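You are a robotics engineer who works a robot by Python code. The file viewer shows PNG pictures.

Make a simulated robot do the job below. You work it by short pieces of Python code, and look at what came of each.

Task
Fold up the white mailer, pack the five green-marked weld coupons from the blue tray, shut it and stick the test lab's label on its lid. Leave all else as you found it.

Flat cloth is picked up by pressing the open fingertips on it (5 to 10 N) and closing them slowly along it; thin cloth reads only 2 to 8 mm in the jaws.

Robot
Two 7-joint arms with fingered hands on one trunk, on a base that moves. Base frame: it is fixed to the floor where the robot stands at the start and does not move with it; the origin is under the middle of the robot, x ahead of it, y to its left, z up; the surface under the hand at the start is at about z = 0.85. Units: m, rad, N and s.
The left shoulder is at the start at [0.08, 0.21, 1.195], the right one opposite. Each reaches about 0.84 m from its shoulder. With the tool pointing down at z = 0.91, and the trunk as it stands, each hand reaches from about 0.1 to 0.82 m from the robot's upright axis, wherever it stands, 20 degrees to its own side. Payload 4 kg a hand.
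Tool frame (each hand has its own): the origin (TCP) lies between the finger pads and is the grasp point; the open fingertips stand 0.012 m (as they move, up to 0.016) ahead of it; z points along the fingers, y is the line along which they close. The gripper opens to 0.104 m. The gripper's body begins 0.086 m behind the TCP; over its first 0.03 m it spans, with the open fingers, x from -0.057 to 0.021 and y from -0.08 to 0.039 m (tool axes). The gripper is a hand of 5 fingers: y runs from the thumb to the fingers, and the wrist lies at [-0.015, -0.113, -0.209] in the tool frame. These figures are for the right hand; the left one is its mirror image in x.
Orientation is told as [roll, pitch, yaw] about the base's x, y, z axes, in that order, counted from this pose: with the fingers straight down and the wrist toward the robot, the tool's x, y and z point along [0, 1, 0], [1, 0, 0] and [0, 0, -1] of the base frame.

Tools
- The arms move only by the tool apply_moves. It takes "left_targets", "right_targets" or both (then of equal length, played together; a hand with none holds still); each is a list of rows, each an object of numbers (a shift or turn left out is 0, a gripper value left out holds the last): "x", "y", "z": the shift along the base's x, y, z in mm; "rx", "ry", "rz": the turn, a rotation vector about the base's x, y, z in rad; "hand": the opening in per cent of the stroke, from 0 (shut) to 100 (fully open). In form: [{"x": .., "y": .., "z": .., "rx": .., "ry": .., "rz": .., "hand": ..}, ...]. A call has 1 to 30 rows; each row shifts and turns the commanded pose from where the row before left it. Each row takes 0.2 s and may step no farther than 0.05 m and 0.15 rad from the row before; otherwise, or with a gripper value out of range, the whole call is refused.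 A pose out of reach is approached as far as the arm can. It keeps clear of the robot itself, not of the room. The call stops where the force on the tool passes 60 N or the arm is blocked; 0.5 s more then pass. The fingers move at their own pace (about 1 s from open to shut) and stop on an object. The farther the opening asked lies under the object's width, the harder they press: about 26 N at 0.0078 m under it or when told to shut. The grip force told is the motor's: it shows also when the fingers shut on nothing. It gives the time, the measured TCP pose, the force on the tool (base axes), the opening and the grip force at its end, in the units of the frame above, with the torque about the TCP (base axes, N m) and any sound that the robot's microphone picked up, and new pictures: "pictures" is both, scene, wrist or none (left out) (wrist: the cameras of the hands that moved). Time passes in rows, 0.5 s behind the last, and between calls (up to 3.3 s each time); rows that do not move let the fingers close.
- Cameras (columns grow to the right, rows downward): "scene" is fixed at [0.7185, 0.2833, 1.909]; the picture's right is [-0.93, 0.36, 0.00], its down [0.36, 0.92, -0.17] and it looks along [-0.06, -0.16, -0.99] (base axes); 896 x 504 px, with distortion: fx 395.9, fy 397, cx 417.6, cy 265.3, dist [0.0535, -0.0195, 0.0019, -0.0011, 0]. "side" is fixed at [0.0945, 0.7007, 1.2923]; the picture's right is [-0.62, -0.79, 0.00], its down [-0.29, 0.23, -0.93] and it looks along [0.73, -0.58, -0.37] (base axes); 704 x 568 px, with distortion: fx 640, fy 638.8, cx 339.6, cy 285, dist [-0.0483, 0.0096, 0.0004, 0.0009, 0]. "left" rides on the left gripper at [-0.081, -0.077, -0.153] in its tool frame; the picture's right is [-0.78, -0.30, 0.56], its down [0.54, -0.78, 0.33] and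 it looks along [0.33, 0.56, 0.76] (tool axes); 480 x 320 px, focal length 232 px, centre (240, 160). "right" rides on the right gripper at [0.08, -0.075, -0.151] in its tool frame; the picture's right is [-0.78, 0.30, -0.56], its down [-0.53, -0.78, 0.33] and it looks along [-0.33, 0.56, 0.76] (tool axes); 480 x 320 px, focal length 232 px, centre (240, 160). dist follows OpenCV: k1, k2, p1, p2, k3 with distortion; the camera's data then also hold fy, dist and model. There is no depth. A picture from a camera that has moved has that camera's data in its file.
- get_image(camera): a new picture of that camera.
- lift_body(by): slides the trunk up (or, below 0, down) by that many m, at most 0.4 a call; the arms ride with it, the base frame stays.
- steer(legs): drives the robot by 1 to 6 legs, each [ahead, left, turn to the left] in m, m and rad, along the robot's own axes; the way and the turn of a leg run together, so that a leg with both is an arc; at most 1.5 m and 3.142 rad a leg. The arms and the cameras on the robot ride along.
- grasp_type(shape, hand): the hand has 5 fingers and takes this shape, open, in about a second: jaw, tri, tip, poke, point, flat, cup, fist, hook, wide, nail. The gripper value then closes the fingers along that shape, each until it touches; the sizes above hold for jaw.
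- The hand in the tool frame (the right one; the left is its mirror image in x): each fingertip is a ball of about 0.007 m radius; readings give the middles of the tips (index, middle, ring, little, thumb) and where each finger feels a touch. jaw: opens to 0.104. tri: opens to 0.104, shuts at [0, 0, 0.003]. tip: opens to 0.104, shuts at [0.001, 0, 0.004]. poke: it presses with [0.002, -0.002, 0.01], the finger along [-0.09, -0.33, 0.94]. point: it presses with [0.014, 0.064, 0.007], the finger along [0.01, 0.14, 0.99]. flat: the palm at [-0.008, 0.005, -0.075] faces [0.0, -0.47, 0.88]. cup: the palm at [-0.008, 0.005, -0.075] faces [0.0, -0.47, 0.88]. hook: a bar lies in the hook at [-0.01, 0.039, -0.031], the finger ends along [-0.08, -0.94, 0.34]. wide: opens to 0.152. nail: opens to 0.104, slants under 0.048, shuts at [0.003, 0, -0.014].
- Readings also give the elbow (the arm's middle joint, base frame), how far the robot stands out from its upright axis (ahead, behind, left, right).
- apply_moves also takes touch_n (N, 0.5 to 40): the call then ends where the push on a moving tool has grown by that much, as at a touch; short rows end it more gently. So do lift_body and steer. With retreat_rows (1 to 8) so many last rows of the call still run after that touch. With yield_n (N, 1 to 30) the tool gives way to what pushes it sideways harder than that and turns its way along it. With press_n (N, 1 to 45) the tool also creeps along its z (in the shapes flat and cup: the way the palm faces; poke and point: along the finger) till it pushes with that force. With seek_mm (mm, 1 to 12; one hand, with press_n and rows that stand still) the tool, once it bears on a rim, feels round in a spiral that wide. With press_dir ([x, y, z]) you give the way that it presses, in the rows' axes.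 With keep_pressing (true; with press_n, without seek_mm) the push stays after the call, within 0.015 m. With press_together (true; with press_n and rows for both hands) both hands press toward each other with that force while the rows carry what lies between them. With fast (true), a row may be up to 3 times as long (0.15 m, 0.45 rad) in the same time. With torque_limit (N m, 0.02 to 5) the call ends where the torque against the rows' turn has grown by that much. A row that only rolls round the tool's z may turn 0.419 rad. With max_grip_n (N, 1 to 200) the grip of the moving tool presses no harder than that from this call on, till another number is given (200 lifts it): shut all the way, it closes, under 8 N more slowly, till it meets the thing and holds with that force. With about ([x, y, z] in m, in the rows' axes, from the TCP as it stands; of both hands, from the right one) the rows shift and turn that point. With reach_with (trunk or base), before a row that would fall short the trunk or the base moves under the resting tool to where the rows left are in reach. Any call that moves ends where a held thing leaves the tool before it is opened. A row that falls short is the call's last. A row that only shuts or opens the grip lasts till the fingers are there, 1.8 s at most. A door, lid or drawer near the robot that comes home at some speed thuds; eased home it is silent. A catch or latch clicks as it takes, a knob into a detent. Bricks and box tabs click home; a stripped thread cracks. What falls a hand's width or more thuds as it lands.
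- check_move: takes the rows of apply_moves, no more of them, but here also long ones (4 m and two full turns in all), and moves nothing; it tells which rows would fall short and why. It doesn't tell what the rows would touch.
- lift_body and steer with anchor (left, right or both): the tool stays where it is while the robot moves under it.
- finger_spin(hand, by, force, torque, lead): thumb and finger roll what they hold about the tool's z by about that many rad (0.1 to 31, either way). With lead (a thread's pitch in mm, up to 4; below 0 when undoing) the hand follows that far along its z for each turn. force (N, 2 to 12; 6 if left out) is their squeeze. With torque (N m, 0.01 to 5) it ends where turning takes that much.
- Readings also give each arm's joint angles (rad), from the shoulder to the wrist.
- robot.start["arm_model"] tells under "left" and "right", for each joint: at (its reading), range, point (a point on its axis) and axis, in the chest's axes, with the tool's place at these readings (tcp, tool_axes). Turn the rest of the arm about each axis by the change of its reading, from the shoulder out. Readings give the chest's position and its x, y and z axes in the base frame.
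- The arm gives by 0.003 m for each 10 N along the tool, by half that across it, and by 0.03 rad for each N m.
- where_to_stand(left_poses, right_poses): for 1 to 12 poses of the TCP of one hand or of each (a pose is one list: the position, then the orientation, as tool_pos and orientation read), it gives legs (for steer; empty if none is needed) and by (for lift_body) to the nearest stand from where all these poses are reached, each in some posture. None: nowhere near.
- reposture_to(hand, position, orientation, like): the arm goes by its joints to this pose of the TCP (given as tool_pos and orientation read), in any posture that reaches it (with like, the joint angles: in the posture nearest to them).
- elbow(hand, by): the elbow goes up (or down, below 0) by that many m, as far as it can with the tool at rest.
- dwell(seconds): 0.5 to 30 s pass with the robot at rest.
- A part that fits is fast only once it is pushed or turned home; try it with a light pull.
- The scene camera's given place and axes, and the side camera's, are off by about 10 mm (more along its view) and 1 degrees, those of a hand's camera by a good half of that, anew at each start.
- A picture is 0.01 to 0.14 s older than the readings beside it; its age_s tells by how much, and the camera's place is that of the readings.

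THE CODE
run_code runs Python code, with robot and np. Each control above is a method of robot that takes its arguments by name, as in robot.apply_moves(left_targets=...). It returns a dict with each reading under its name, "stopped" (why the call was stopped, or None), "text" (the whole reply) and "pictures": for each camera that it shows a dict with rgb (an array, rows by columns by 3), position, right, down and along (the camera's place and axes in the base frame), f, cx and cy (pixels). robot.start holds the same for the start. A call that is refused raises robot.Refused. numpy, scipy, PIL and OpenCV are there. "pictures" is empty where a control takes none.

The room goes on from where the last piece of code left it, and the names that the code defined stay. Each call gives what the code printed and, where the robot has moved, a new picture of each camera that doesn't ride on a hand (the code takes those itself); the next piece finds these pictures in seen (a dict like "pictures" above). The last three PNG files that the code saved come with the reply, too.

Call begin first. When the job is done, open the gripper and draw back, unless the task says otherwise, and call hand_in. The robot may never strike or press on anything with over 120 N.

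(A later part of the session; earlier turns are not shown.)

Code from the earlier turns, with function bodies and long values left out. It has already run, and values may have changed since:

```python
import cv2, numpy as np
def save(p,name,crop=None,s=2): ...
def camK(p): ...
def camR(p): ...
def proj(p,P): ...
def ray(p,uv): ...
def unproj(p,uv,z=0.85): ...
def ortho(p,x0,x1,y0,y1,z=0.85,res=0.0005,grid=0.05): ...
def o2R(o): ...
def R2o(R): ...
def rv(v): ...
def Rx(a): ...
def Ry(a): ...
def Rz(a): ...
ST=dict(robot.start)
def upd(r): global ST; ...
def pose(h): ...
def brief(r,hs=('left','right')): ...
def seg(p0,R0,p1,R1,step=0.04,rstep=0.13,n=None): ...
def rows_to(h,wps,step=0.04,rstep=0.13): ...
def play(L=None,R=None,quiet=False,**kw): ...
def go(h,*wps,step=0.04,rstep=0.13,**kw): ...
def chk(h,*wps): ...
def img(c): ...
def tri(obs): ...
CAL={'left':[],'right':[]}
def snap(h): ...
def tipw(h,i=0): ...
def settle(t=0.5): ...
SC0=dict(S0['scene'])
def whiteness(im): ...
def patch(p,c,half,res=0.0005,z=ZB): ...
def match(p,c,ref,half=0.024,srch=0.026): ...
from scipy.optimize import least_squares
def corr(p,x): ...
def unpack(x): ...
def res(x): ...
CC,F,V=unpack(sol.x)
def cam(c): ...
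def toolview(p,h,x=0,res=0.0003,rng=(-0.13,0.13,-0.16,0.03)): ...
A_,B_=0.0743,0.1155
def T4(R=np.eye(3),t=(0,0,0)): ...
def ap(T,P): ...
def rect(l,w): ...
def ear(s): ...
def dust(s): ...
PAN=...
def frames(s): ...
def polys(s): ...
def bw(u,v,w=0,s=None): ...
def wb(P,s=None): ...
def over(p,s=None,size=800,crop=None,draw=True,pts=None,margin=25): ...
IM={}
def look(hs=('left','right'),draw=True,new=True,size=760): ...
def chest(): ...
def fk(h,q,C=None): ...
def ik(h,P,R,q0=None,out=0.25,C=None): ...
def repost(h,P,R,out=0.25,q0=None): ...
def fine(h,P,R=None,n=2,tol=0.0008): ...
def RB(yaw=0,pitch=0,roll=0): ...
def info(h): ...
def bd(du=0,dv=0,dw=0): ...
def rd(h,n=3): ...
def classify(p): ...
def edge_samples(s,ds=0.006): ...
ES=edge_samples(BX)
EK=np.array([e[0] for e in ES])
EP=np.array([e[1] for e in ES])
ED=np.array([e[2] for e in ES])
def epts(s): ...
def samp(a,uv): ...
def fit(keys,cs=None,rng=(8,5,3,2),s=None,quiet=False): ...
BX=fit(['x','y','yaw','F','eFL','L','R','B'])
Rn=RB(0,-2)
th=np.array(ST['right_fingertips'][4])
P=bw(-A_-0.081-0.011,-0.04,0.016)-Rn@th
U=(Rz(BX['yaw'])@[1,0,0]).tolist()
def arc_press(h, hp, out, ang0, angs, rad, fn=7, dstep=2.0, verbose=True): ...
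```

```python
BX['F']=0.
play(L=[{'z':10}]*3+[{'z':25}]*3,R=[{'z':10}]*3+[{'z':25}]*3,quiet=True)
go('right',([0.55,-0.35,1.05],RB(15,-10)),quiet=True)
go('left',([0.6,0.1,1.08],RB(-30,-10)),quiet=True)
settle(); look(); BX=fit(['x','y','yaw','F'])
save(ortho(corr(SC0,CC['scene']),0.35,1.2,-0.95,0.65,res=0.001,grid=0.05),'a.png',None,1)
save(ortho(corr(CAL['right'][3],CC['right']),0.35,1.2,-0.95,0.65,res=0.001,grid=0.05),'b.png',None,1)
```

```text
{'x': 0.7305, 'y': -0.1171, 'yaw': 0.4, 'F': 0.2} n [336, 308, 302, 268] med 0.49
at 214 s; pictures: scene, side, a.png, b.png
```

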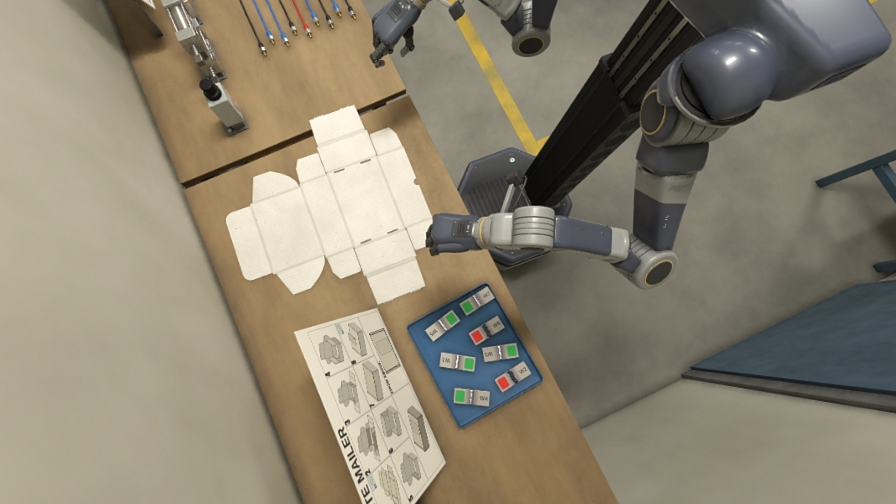

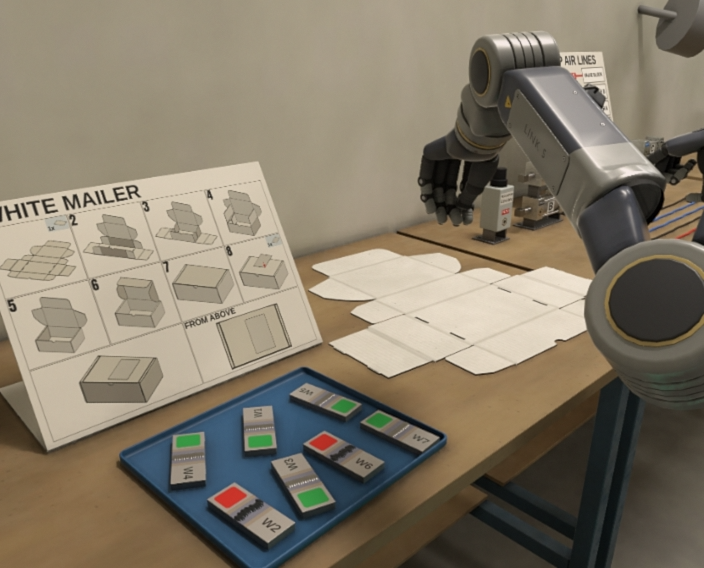

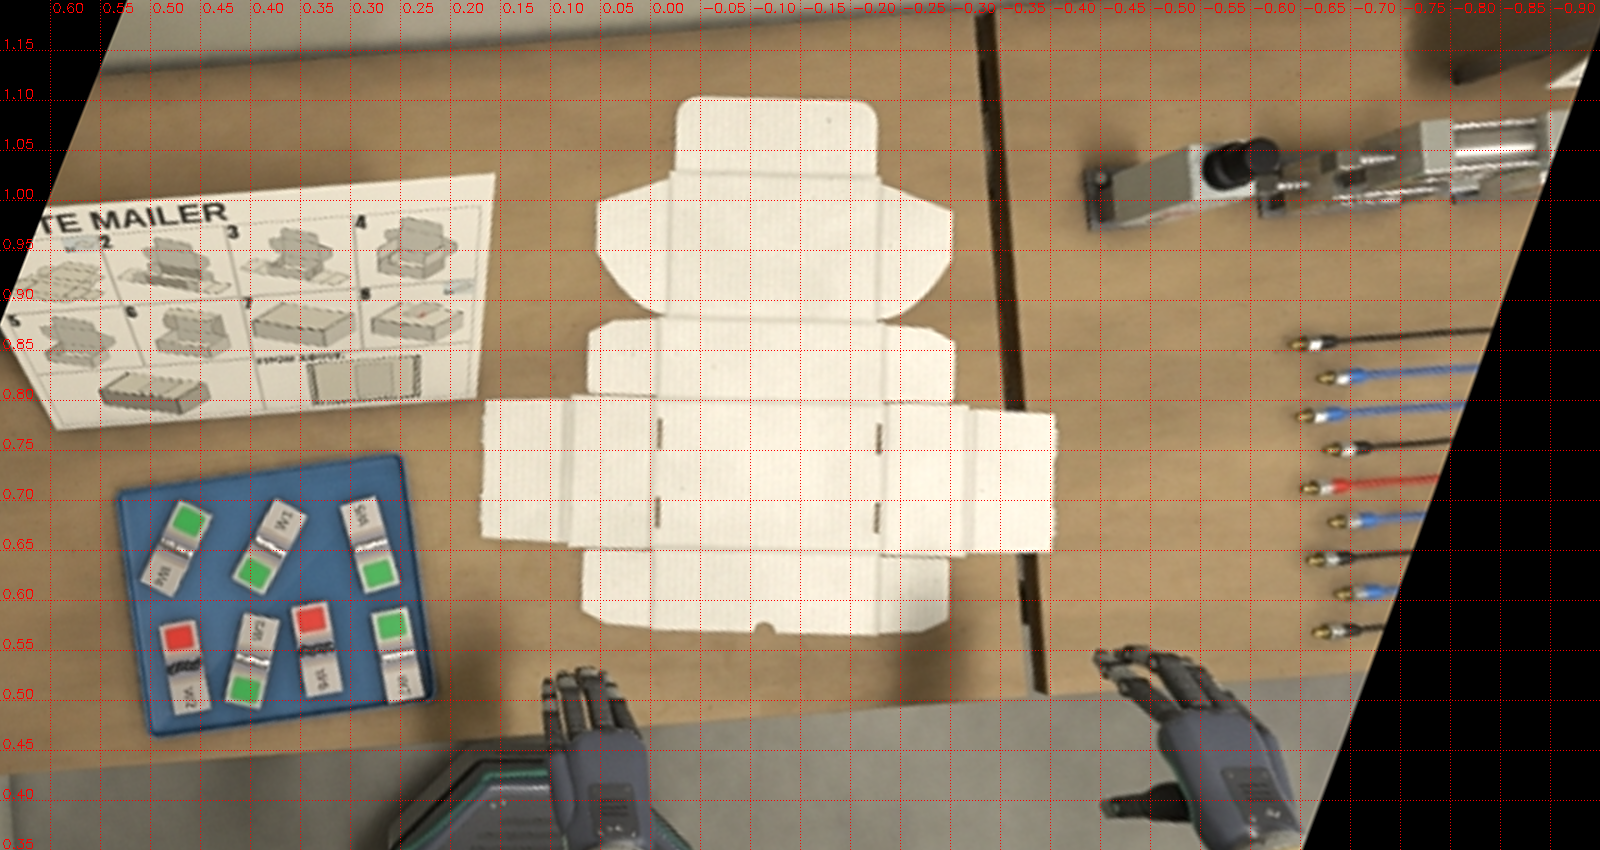

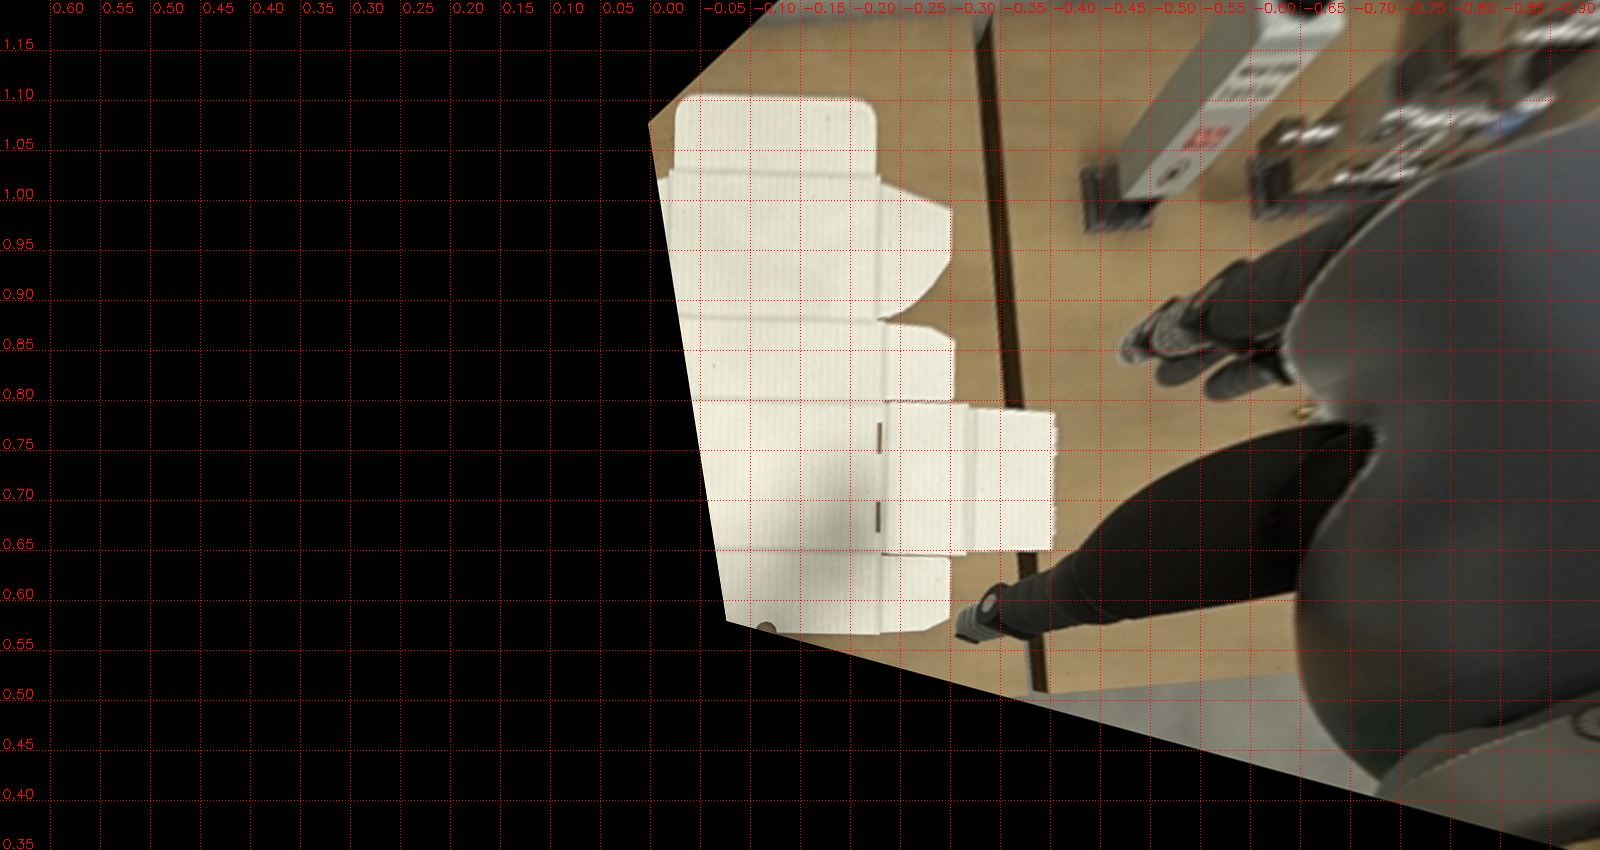

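```python
BX['F']=0.
upd(robot.grasp_type(shape='jaw',hand='right')); play(R=[{'hand':0}]*2,quiet=True)
def go2(L,R,step=0.04,rstep=0.13,**kw):
    a=rows_to('left',L,step,rstep); b=rows_to('right',R,step,rstep); return play(L=a,R=b,**kw)
PL=bw(0.02,0.15,0.025);PR=bw(0.02,-0.15,0.025)
go2([(PL+[0,0,0.08],RB(-20,-8)),(PL,)],[(PR+[0,0,0.08],RB(20,-8)),(PR,)])
play(L=[{'z':-1.5}]*16,touch_n=3,quiet=True); play(R=[{'z':-1.5}]*16,touch_n=3,quiet=True)
play(L=[{'z':0.}]*6,R=[{'z':0.}]*6,press_n=5,press_dir=[0,0,-1]); settle()
def slide_to(x,y,yaw,hs=('left','right'),n=25,fn=5):
    tgt=dict(BX,x=x,y=y,yaw=yaw); rows={}
    for h in hs:
        p,R=pose(h); q=wb(p); rows[h[0].upper()]=[{k:float(v) for k,v in r_.items()} for r_ in seg(p,R,bw(*q,s=tgt),Rz(yaw-BX['yaw'])@R,n=n)]
    r=play(**rows,press_n=fn,press_dir=[0,0,-1]); BX.update(x=x,y=y,yaw=yaw)
slide_to(0.62,-0.15,3.0)
settle(); look(); BX=fit(['x','y','yaw']); look(new=False)
```

```text
t=222.6 stop=None
 l p=[0.7449, 0.0301, 0.8703] o=[0.2, -8.1, -19.3] F=[0.1, -0.1, 0.2] w=0.0 g=25.9
 r p=[0.7505, -0.2703, 0.8789] o=[0.1, -7.9, 20.3] F=[-0.8, 0.4, 0.5] w=0.0001 g=26.1
  > left joints allow a turn about the tool's z of: [1.222, -1.92]
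  > right joints allow a turn about the tool's z of: [2.094, -1.222]
t=225.1 stop=stopped in row 10 (left hand): the force on the tool changed by as much as was asked; the commanded pose now lies on the row's line, as far along as the tool got
 l p=[0.7468, 0.031, 0.861] o=[0.2, -8.1, -19.3] F=[0.6, 0.2, 0.5] w=0.0 g=26.0
  > left joints allow a turn about the tool's z of: [1.222, -1.92]
  > stopped in row 10 (left hand): the force on the tool changed by as much as was asked; the commanded pose now lies on the row's line, as far along as the tool got
t=228.1 stop=stopped in row 12 (right hand): the force on the tool changed by as much as was asked; the commanded pose now lies on the row's line, as far along as the tool got
 r p=[0.7496, -0.268, 0.8637] o=[0.1, -7.9, 20.3] F=[0.3, 0.2, 0.4] w=0.0001 g=26.1
  > right joints allow a turn about the tool's z of: [2.094, -1.222]
  > stopped in row 12 (right hand): the force on the tool changed by as much as was asked; the commanded pose now lies on the row's line, as far along as the tool got
t=229.4 stop=None
 l p=[0.7471, 0.0309, 0.8608] o=[0.2, -8.4, -19.4] F=[1.0, 1.0, 4.9] w=0.0 g=25.9
 r p=[0.75, -0.2677, 0.8635] o=[-0.1, -8.0, 20.4] F=[-1.1, -0.5, 5.1] w=0.0001 g=25.8
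  > left_mean force: [0.31, 0.21, 4.31]
  > right_mean force: [-0.81, -0.57, 4.3]
  > left joints allow a turn about the tool's z of: [1.222, -1.92]
  > right joints allow a turn about the tool's z of: [2.094, -1.222]
t=235.4 stop=None
 l p=[0.6301, -0.0002, 0.8612] o=[0.1, -8.5, -16.8] F=[2.8, 1.0, 4.0] w=0.0 g=26.0
 r p=[0.6485, -0.301, 0.8644] o=[-0.2, -8.3, 22.5] F=[0.9, 0.6, 4.2] w=0.0001 g=26.2
  > left joints allow a turn about the tool's z of: [3.316, -2.967]
  > right joints allow a turn about the tool's z of: [3.316, -2.793]
{'x': 0.6486, 'y': -0.1171, 'yaw': -3.5} n [29, 44, 5, 24] med 1.03
at 236 s; pictures: scene, side, a.png, b.png
```

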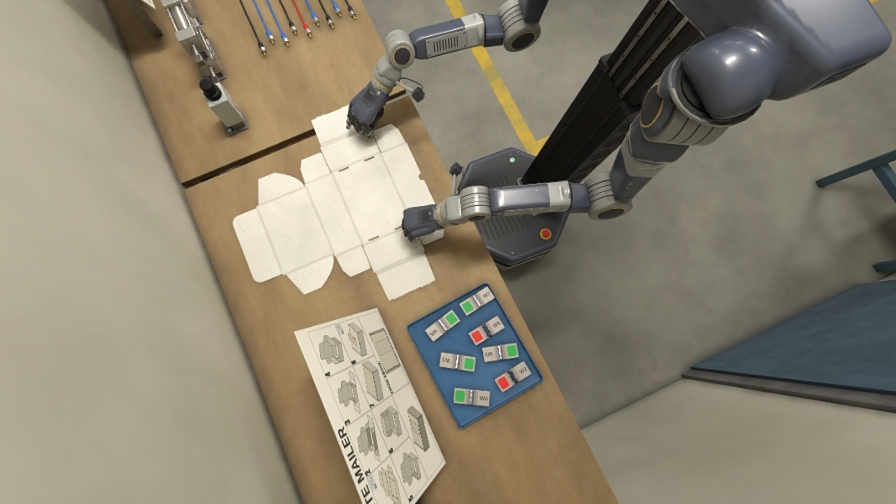

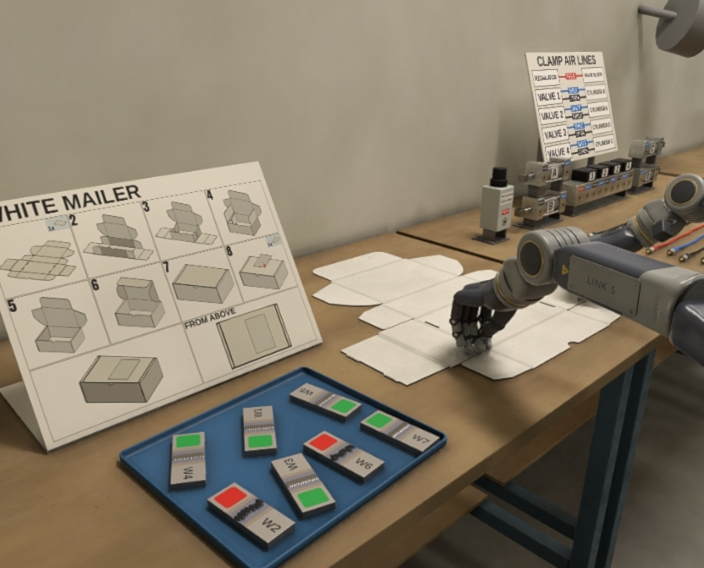

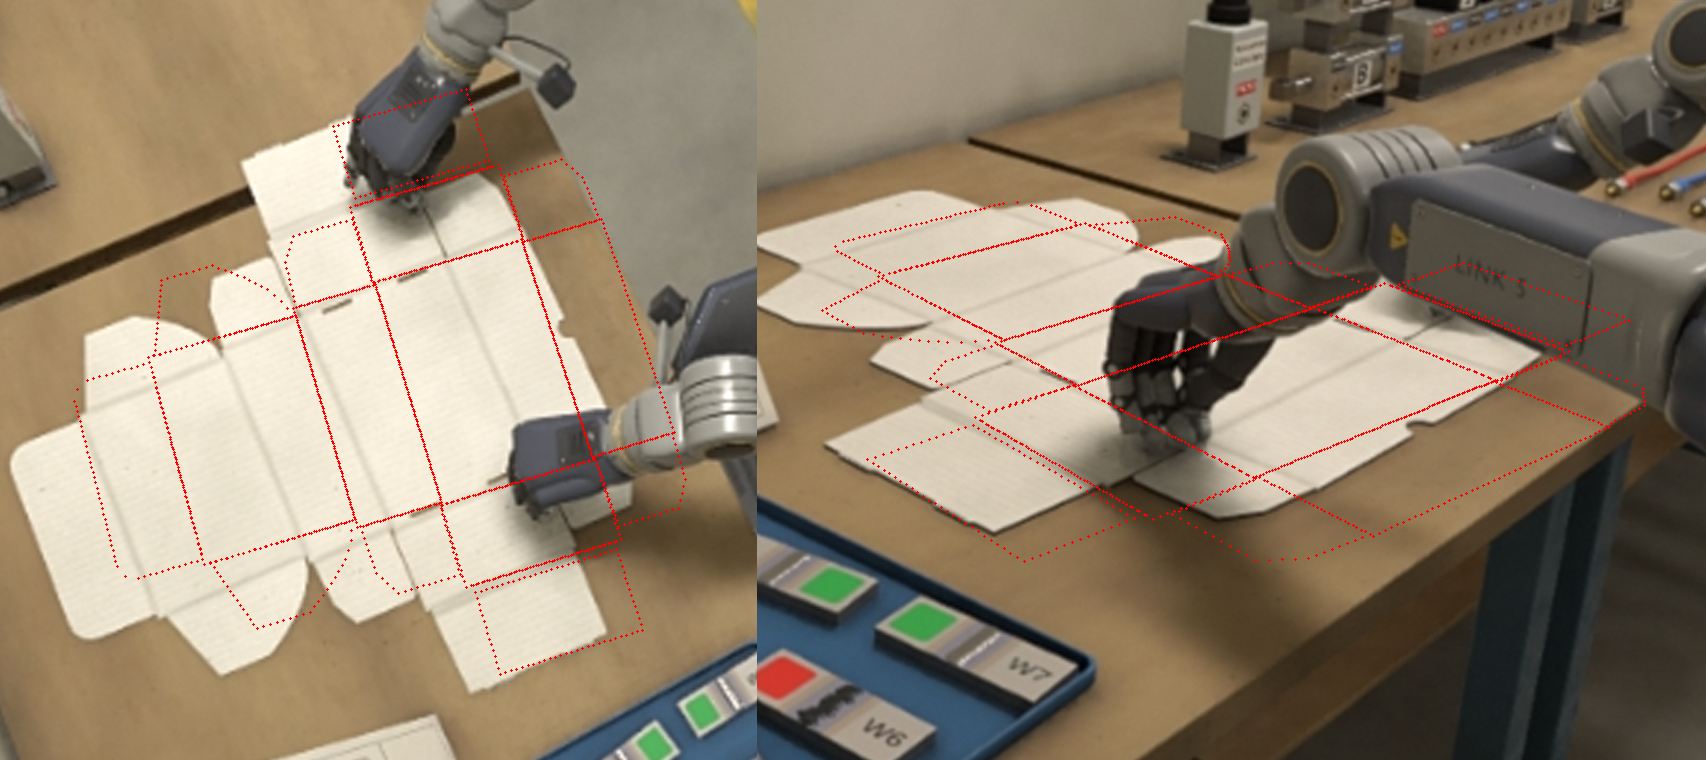

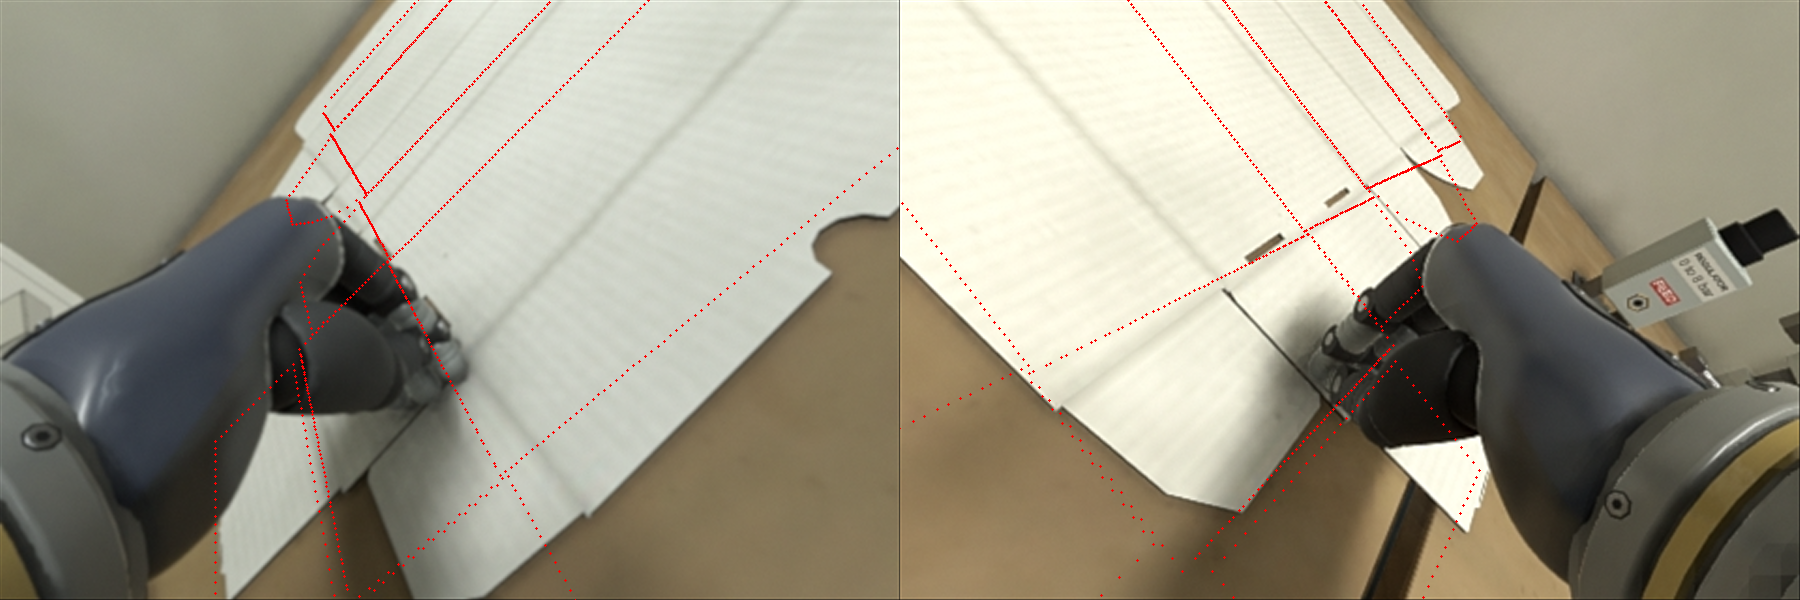

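```python
play(L=[{'z':15}]*4,R=[{'z':15}]*4,quiet=True)
for h in('left','right'): upd(robot.grasp_type(shape='point',hand=h))
settle()
from scipy.optimize import minimize
def sil_score(s,cs,cl):
    tot=0; PP=polys(s)
    for c in cs:
        p=IM[c]; Hh,W=p['rgb'].shape[:2]; mask=np.zeros((Hh,W),np.uint8)
        for Q in PP.values():
            uv=proj(p,Q)
            if (uv>-9000).all(): cv2.fillPoly(mask,[np.round(uv*16).astype(np.int32)],255,cv2.LINE_AA,4)
        tot+=(cl[c]*mask).sum()/255*(1 if c=='scene' else 0.3)
    return tot
def coarse(keys,cs=('scene','side'),s=None,span=1.):
    s=dict(s or BX); cl={}
    for c in cs: w,t=classify(IM[c]); cl[c]=w-t
    sc=np.array([0.02 if k in 'xyz' else (4. if k=='yaw' else 15.) for k in keys])*span; x0=np.array([s[k] for k in keys])
    f=lambda x:-sil_score(dict(s,**dict(zip(keys,x0+x*sc))),cs,cl)
    so=minimize(f,np.zeros(len(keys)),method='Nelder-Mead',options=dict(initial_simplex=np.vstack([np.zeros(len(keys)),np.eye(len(keys))]),xatol=0.03,fatol=1,maxfev=150*len(keys)))
    s.update({k:float(v) for k,v in zip(keys,x0+so.x*sc)}); return s
look(); BX.update(x=0.71,y=-0.125,yaw=5); BX=coarse(['x','y','yaw']); BX=fit(['x','y','yaw'])
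def tipl(h,i=0): return np.array(ST[h+'_fingertips'][i])
def tp(h,P,R,i=0,t=None): return (np.array(P)-R@(tipl(h,i) if t is None else t),R)
print(tipl('left'),tipl('right'))
RL,RR=RB(-25,-15),RB(15,-15)
go2([tp('left',bw(0.03,0.14,0.07),RL),tp('left',bw(0.03,0.14,0.022),RL)],[tp('right',bw(0.03,-0.14,0.07),RR),tp('right',bw(0.03,-0.14,0.022),RR)])
play(L=[{'z':-1.5}]*16,touch_n=2,quiet=True); play(R=[{'z':-1.5}]*16,touch_n=2,quiet=True)
play(L=[{'z':0.}]*8,R=[{'z':0.}]*8,press_n=3,press_dir=[0,0,-1]); settle(); print(tipl('left'),tipl('right'))
slide_to(BX['x']-0.04,BX['y']-0.01,4.0,n=12,fn=3)
settle(); look(); BX=coarse(['x','y','yaw']); BX=fit(['x','y','yaw']); look(new=False); print(tipl('left'),tipl('right'))
```

```text
{'x': 0.7127, 'y': -0.1189, 'yaw': 3.1} n [304, 285, 138, 140] med 0.38
[-0.0146  0.0627  0.0001] [0.0137 0.063  0.0002]
t=242.8 stop=None
 l p=[0.6871, 0.0594, 0.8547] o=[-0.2, -14.8, -21.9] F=[0.2, 0.3, 0.1] w=0.0961 g=0.1
 r p=[0.6969, -0.2896, 0.8548] o=[0.1, -15.0, 17.8] F=[0.5, -0.4, 0.3] w=0.0001 g=0.0
  > left joints allow a turn about the tool's z of: [2.618, -3.142]
  > right joints allow a turn about the tool's z of: [0.175, -2.443]
t=245.9 stop=stopped in row 13 (left hand): the force on the tool changed by as much as was asked; the commanded pose now lies on the row's line, as far along as the tool got
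 l p=[0.6861, 0.0586, 0.842] o=[-0.2, -15.2, -21.9] F=[-0.9, 1.3, 1.3] w=0.0 g=0.1
  > left_touch: [[-0.0137, 0.0625, 0.0053], -, -, -, -]
  > left joints allow a turn about the tool's z of: [0.175, -3.142]
  > stopped in row 13 (left hand): the force on the tool changed by as much as was asked; the commanded pose now lies on the row's line, as far along as the tool got
t=248.7 stop=stopped in row 12 (right hand): the force on the tool changed by as much as was asked; the commanded pose now lies on the row's line, as far along as the tool got
 r p=[0.6952, -0.2888, 0.8423] o=[0.1, -15.1, 17.8] F=[1.2, 0.3, 1.7] w=0.0001 g=0.1
  > left_touch: [[-0.0145, 0.0594, 0.0061], -, -, -, -]
  > right_touch: [[0.0139, 0.0622, 0.0046], -, -, -, -]
  > right joints allow a turn about the tool's z of: [0.175, -2.094]
  > stopped in row 12 (right hand): the force on the tool changed by as much as was asked; the commanded pose now lies on the row's line, as far along as the tool got
t=250.8 stop=None
 l p=[0.6855, 0.0586, 0.8401] o=[-0.3, -15.4, -21.8] F=[0.1, -1.0, 1.6] w=0.0959 g=0.0
 r p=[0.6963, -0.2893, 0.8428] o=[0.3, -15.5, 17.7] F=[0.7, 0.1, 3.2] w=0.0001 g=0.0
  > left_mean force: [-0.69, 0.54, 2.41]
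  > left_touch: [[-0.0142, 0.0632, 0.0038], -, -, -, -]
  > right_mean force: [0.37, 0.19, 2.81]
  > right_touch: [[0.0142, 0.0609, 0.0057], -, -, -, -]
  > left joints allow a turn about the tool's z of: [0.175, -3.142]
  > right joints allow a turn about the tool's z of: [0.175, -2.094]
[-0.0138  0.0633 -0.0009] [ 0.0142  0.0629 -0.0017]
t=254.1 stop=None
 l p=[0.6424, 0.0485, 0.8426] o=[-0.5, -15.4, -20.8] F=[1.6, -0.4, 3.8] w=0.0001 g=0.1
 r p=[0.658, -0.299, 0.8412] o=[0.3, -15.4, 18.4] F=[0.6, 0.8, 3.5] w=0.0959 g=0.1
  > left_touch: [[-0.0141, 0.061, 0.0045], -, -, -, -]
  > right_touch: [[0.013, 0.0601, 0.0051], -, -, -, -]
  > left joints allow a turn about the tool's z of: [3.142, 0.0]
  > right joints allow a turn about the tool's z of: [0.175, -2.793]
{'x': 0.6922, 'y': -0.1245, 'yaw': 3.1} n [300, 233, 93, 109] med 0.4
[-0.014   0.0616  0.0004] [0.0142 0.0619 0.0007]
at 255 s; pictures: scene, side, a.png, b.png
```

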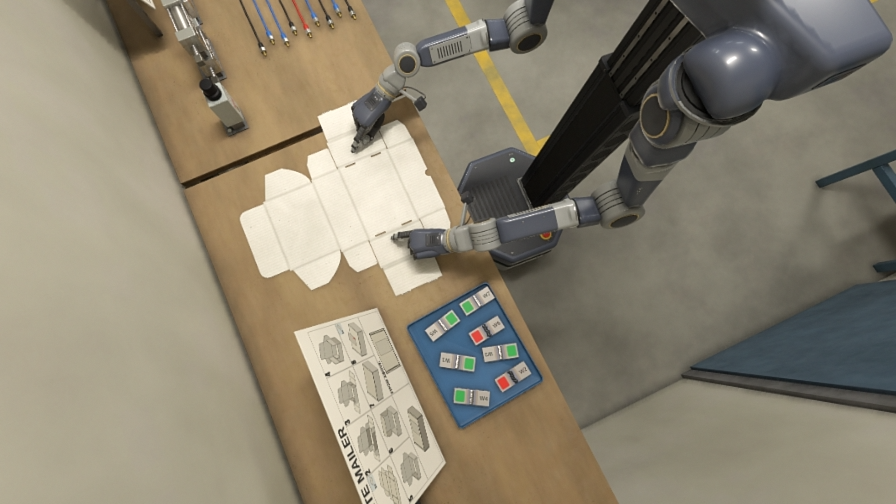

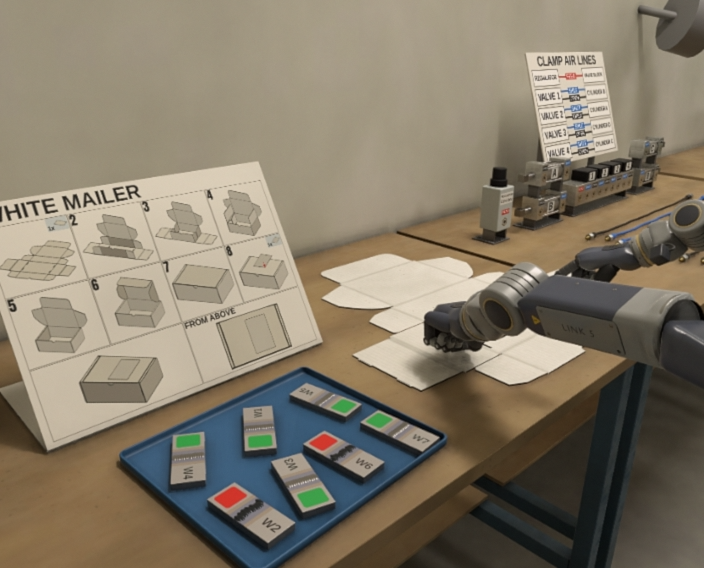

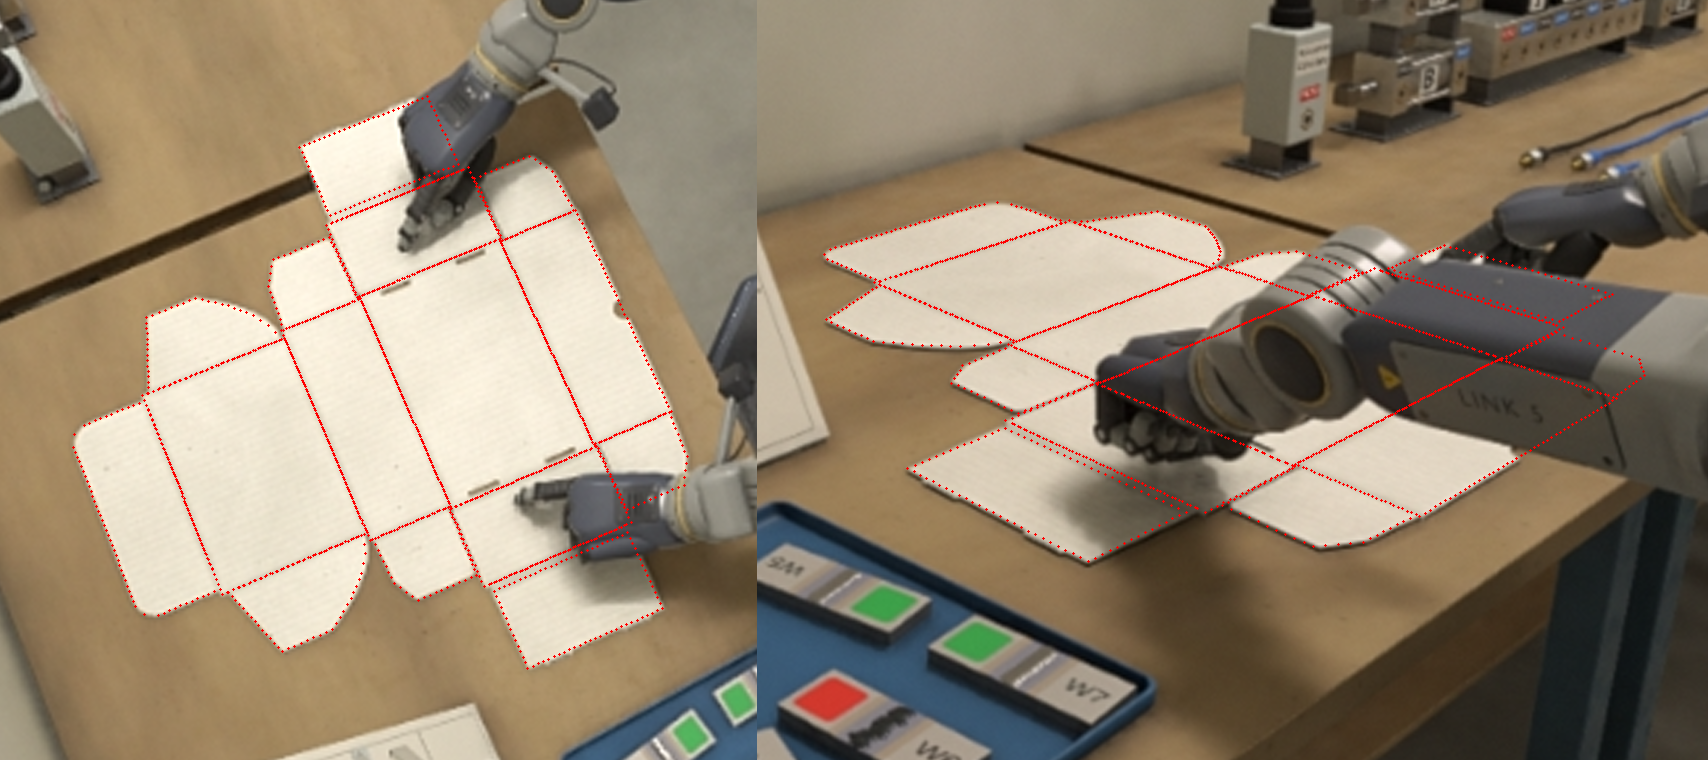

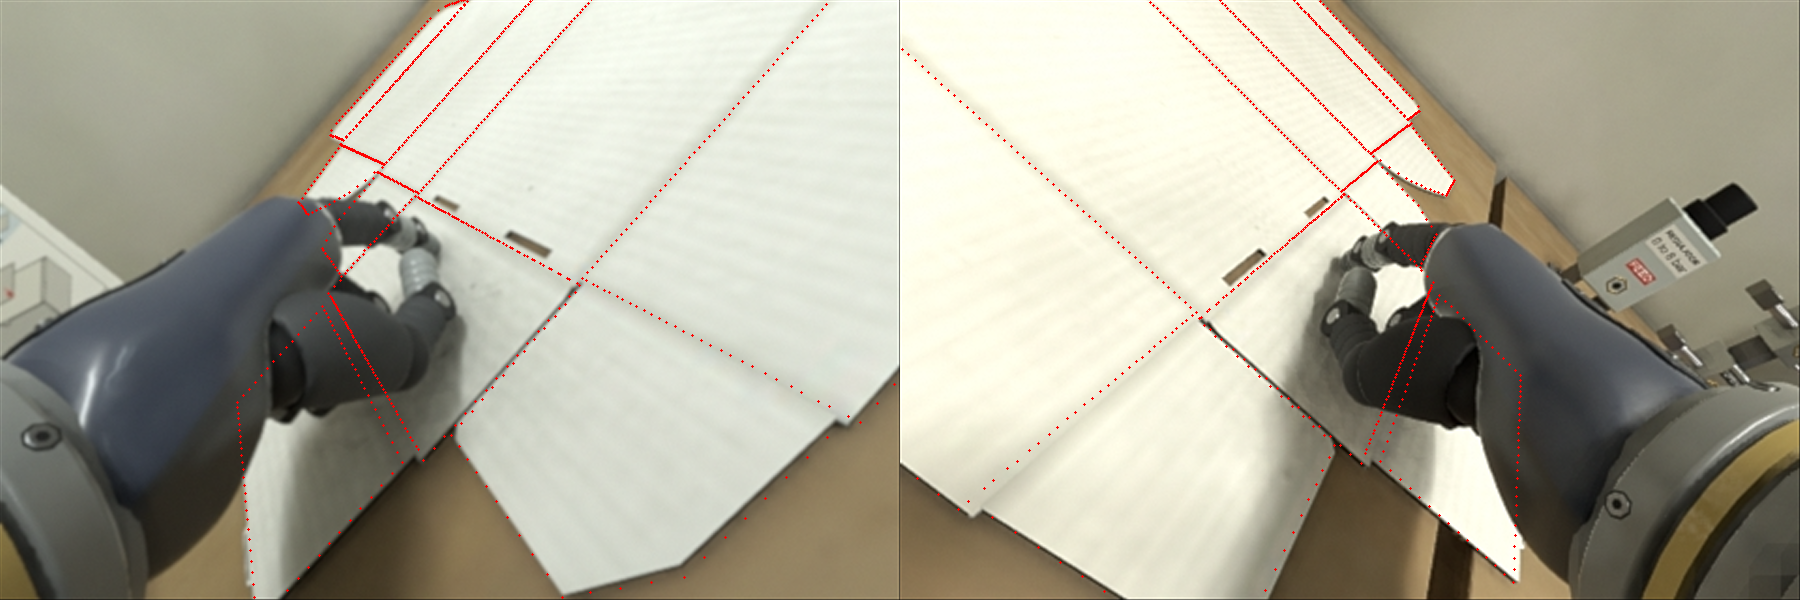

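```python
play(L=[{'z':10}]*2,R=[{'z':10}]*2,quiet=True); settle()
RL,RR=RB(-15,-5),RB(15,-5)
a=bw(0.088,0.194,0.02); b=bw(0.088,-0.194,0.02)
go2([tp('left',a+[0,0,0.01],RL),tp('left',a,RL)],[tp('right',b+[0,0,0.01],RR),tp('right',b,RR)],quiet=True)
fine('left',*tp('left',a,RL)); fine('right',*tp('right',b,RR))
play(L=[{'z':-1.5}]*16,touch_n=2,quiet=True); play(R=[{'z':-1.5}]*16,touch_n=2,quiet=True)
play(L=[{'z':0.}]*5,R=[{'z':0.}]*5,press_n=2.5,press_dir=[0,0,-1],quiet=True); settle(); info('left'); info('right')
slide_to(BX['x']-0.06,BX['y']-0.015,4.0,n=15,fn=2.5)
settle(); look(); BX=coarse(['x','y','yaw']); BX=fit(['x','y','yaw']); look(new=False);  info('left'); info('right')
```

```text
t=265.1 stop=stopped in row 11 (left hand): the force on the tool changed by as much as was asked; the commanded pose now lies on the row's line, as far along as the tool got
 l p=[0.7118, 0.102, 0.8494] o=[-0.3, -4.7, -11.8] F=[-0.4, -0.7, 0.4] w=0.0959 g=0.0
  > left_touch: [[-0.0127, 0.0632, 0.0057], -, -, -, -]
  > left joints allow a turn about the tool's z of: [1.396, -2.094]
  > stopped in row 11 (left hand): the force on the tool changed by as much as was asked; the commanded pose now lies on the row's line, as far along as the tool got
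t=268.1 stop=stopped in row 13 (right hand): the force on the tool changed by as much as was asked; the commanded pose now lies on the row's line, as far along as the tool got
 r p=[0.7358, -0.3464, 0.8493] o=[0.1, -5.3, 18.2] F=[0.5, 0.6, 1.5] w=0.096 g=0.1
  > left_touch: [[-0.0138, 0.062, 0.006], -, -, -, -]
  > right_touch: [[0.0139, 0.0626, 0.0044], -, -, -, -]
  > right joints allow a turn about the tool's z of: [2.094, -1.047]
  > stopped in row 13 (right hand): the force on the tool changed by as much as was asked; the commanded pose now lies on the row's line, as far along as the tool got
left tcp(box) [ 0.031   0.2262 -0.0005] tips [[0.0881, 0.1963, 0.0045], [0.0227, 0.2396, 0.0552], [0.0535, 0.2014, 0.0289]] F [0.0, 0.1, 2.2]
right tcp(box) [ 0.0315 -0.2236 -0.001 ] tips [[0.088, -0.1929, 0.0051], [0.0215, -0.2361, 0.0548], [0.0546, -0.1988, 0.0287]] F [0.0, -1.0, 2.7]
t=273.4 stop=None
 l p=[0.6476, 0.0862, 0.8504] o=[-0.3, -5.0, -11.1] F=[1.5, -0.1, 2.8] w=0.096 g=0.1
 r p=[0.6786, -0.3606, 0.8494] o=[0.3, -5.6, 19.0] F=[1.0, -0.1, 2.8] w=0.0001 g=0.0
  > left_touch: [[-0.0147, 0.0614, 0.0049], -, -, -, -]
  > right_touch: [[0.014, 0.062, 0.0054], -, -, -, -]
  > left joints allow a turn about the tool's z of: [2.618, -2.967]
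  > right joints allow a turn about the tool's z of: [2.793, -1.571]
{'x': 0.6381, 'y': -0.1356, 'yaw': 4.1} n [219, 166, 70, 103] med 0.48
left tcp(box) [0.0254 0.2207 0.0004] tips [[0.08, 0.1914, 0.0055], [0.0171, 0.2341, 0.056], [0.0479, 0.1959, 0.0299]] F [0.8, -0.5, 1.8]
right tcp(box) [ 0.0242 -0.2271 -0.001 ] tips [[0.081, -0.1974, 0.0049], [0.0142, -0.2396, 0.0548], [0.0474, -0.2024, 0.0287]] F [0.4, 1.2, 2.8]
at 274 s; pictures: scene, side, a.png, b.png
```

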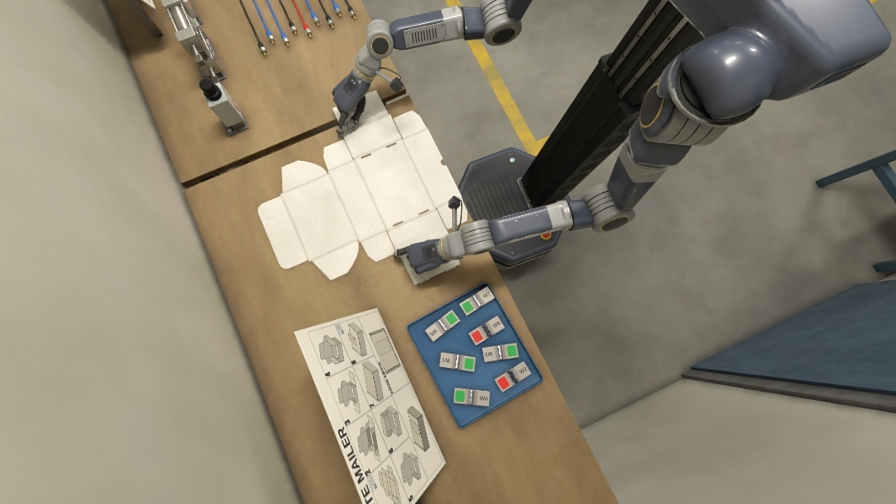

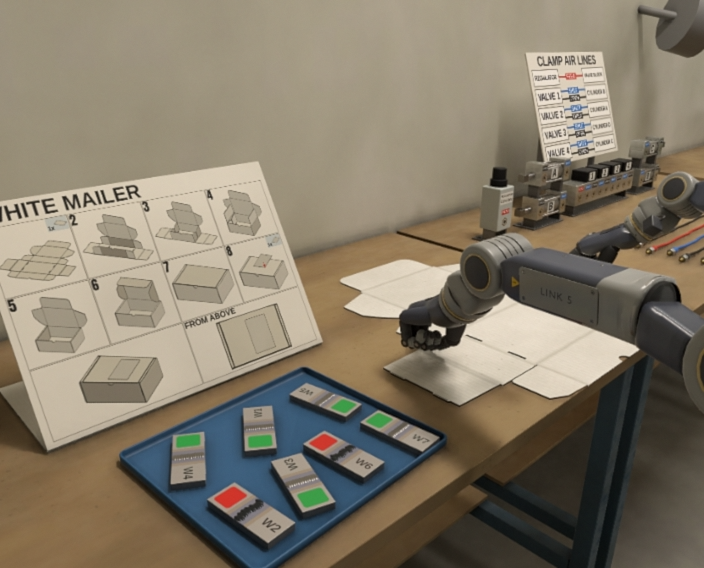

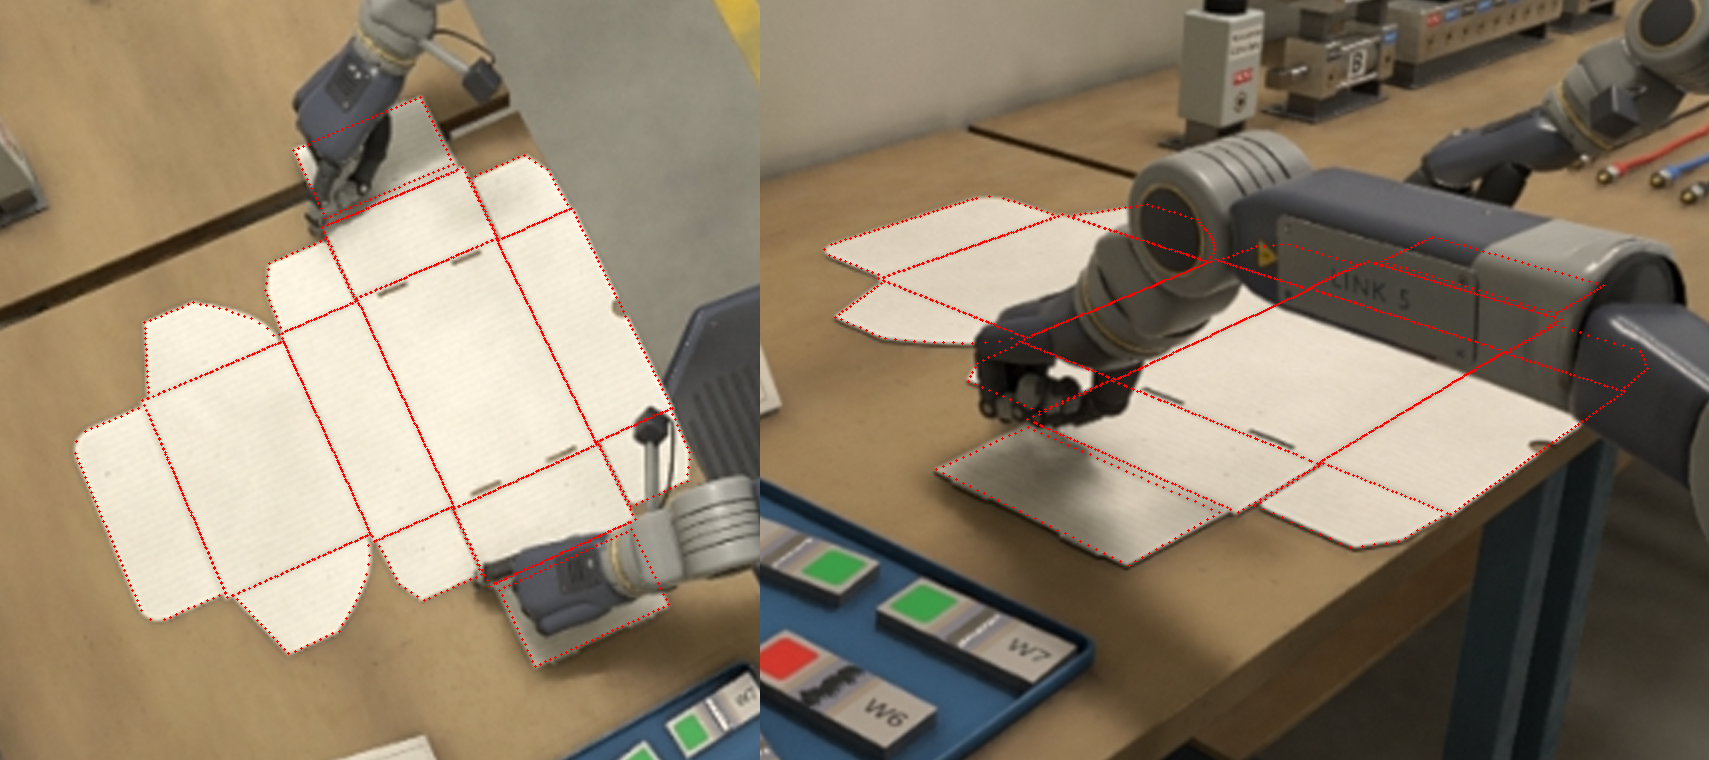

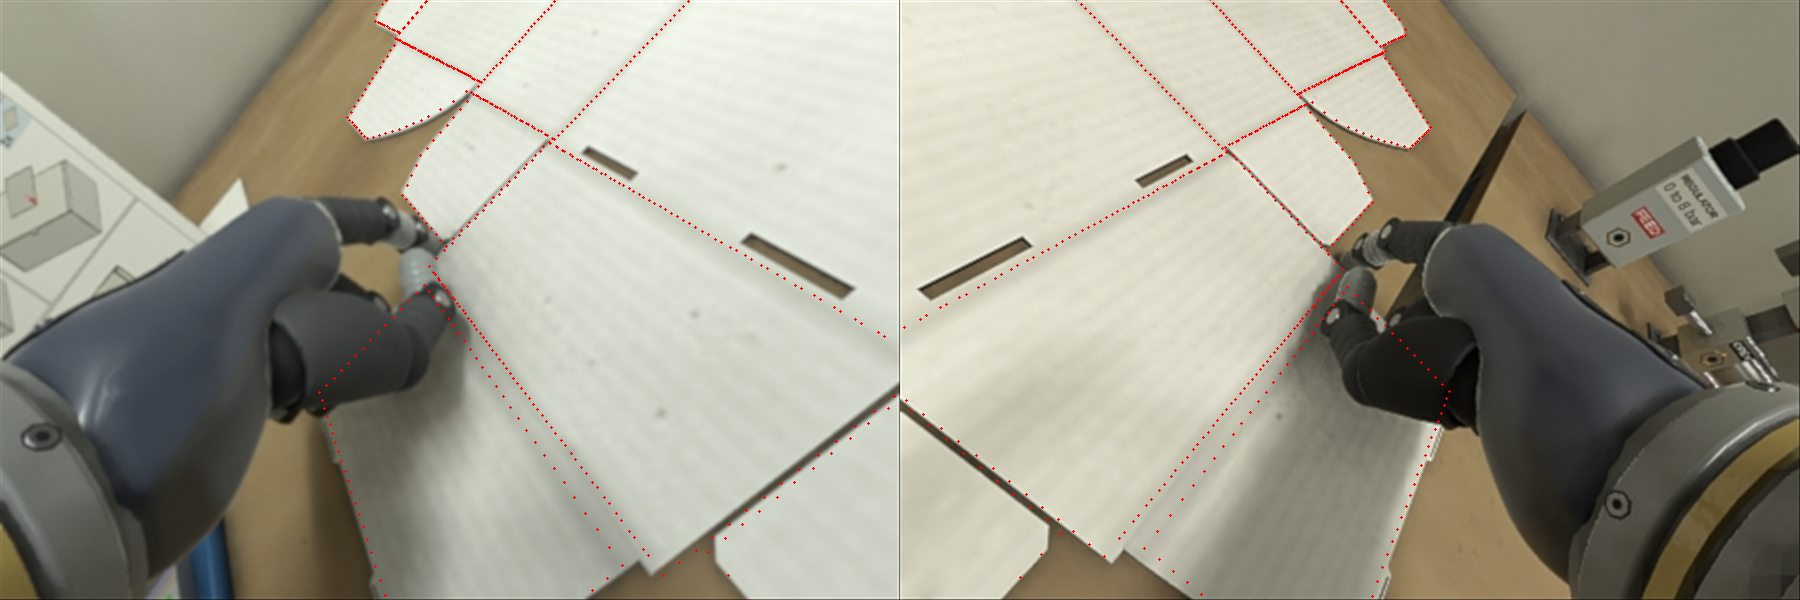

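```python
slide_to(0.520,-0.146,4.1,n=28,fn=2.5)
play(L=[{'x':3}]*2+[{'z':15}]*6,R=[{'x':3}]*2+[{'z':15}]*6,quiet=True)
r=upd(robot.steer(legs=[[-0.17,-0.07,0.07]])); brief(r); print(r['robot x, y, heading'],r['left_elbow'],r['right_elbow'])
settle(); look(); BX=coarse(['x','y','yaw']); BX=fit(['x','y','yaw']); look(new=False)
```

```text
t=280.0 stop=None
 l p=[0.5302, 0.0762, 0.8494] o=[-0.3, -5.0, -10.9] F=[1.1, -0.1, 2.7] w=0.096 g=0.0
 r p=[0.5599, -0.3713, 0.8491] o=[0.3, -5.6, 18.9] F=[1.2, -0.1, 2.6] w=0.0957 g=0.0
  > left_touch: [[-0.0144, 0.0609, 0.0056], -, -, -, -]
  > right_touch: [[0.0144, 0.0614, 0.0052], -, -, -, -]
  > left joints allow a turn about the tool's z of: [4.014, -0.873]
  > right joints allow a turn about the tool's z of: [3.316, -2.967]
t=284.3 stop=None
 l p=[0.3579, 0.027, 0.9389] o=[-0.3, -4.6, -7.3] F=[0.2, -0.4, 0.6] w=0.0 g=0.0
 r p=[0.4181, -0.4184, 0.937] o=[0.2, -5.1, 22.7] F=[-0.1, -0.5, -0.8] w=0.0 g=0.1
[-0.0323, -0.1807, 0.067] [-0.0248, -0.0903, 1.077] [0.0374, -0.3727, 1.0471]
{'x': 0.5227, 'y': -0.1451, 'yaw': 4.2} n [229, 271, 83, 104] med 0.5
at 285 s; pictures: scene, side, a.png, b.png
```

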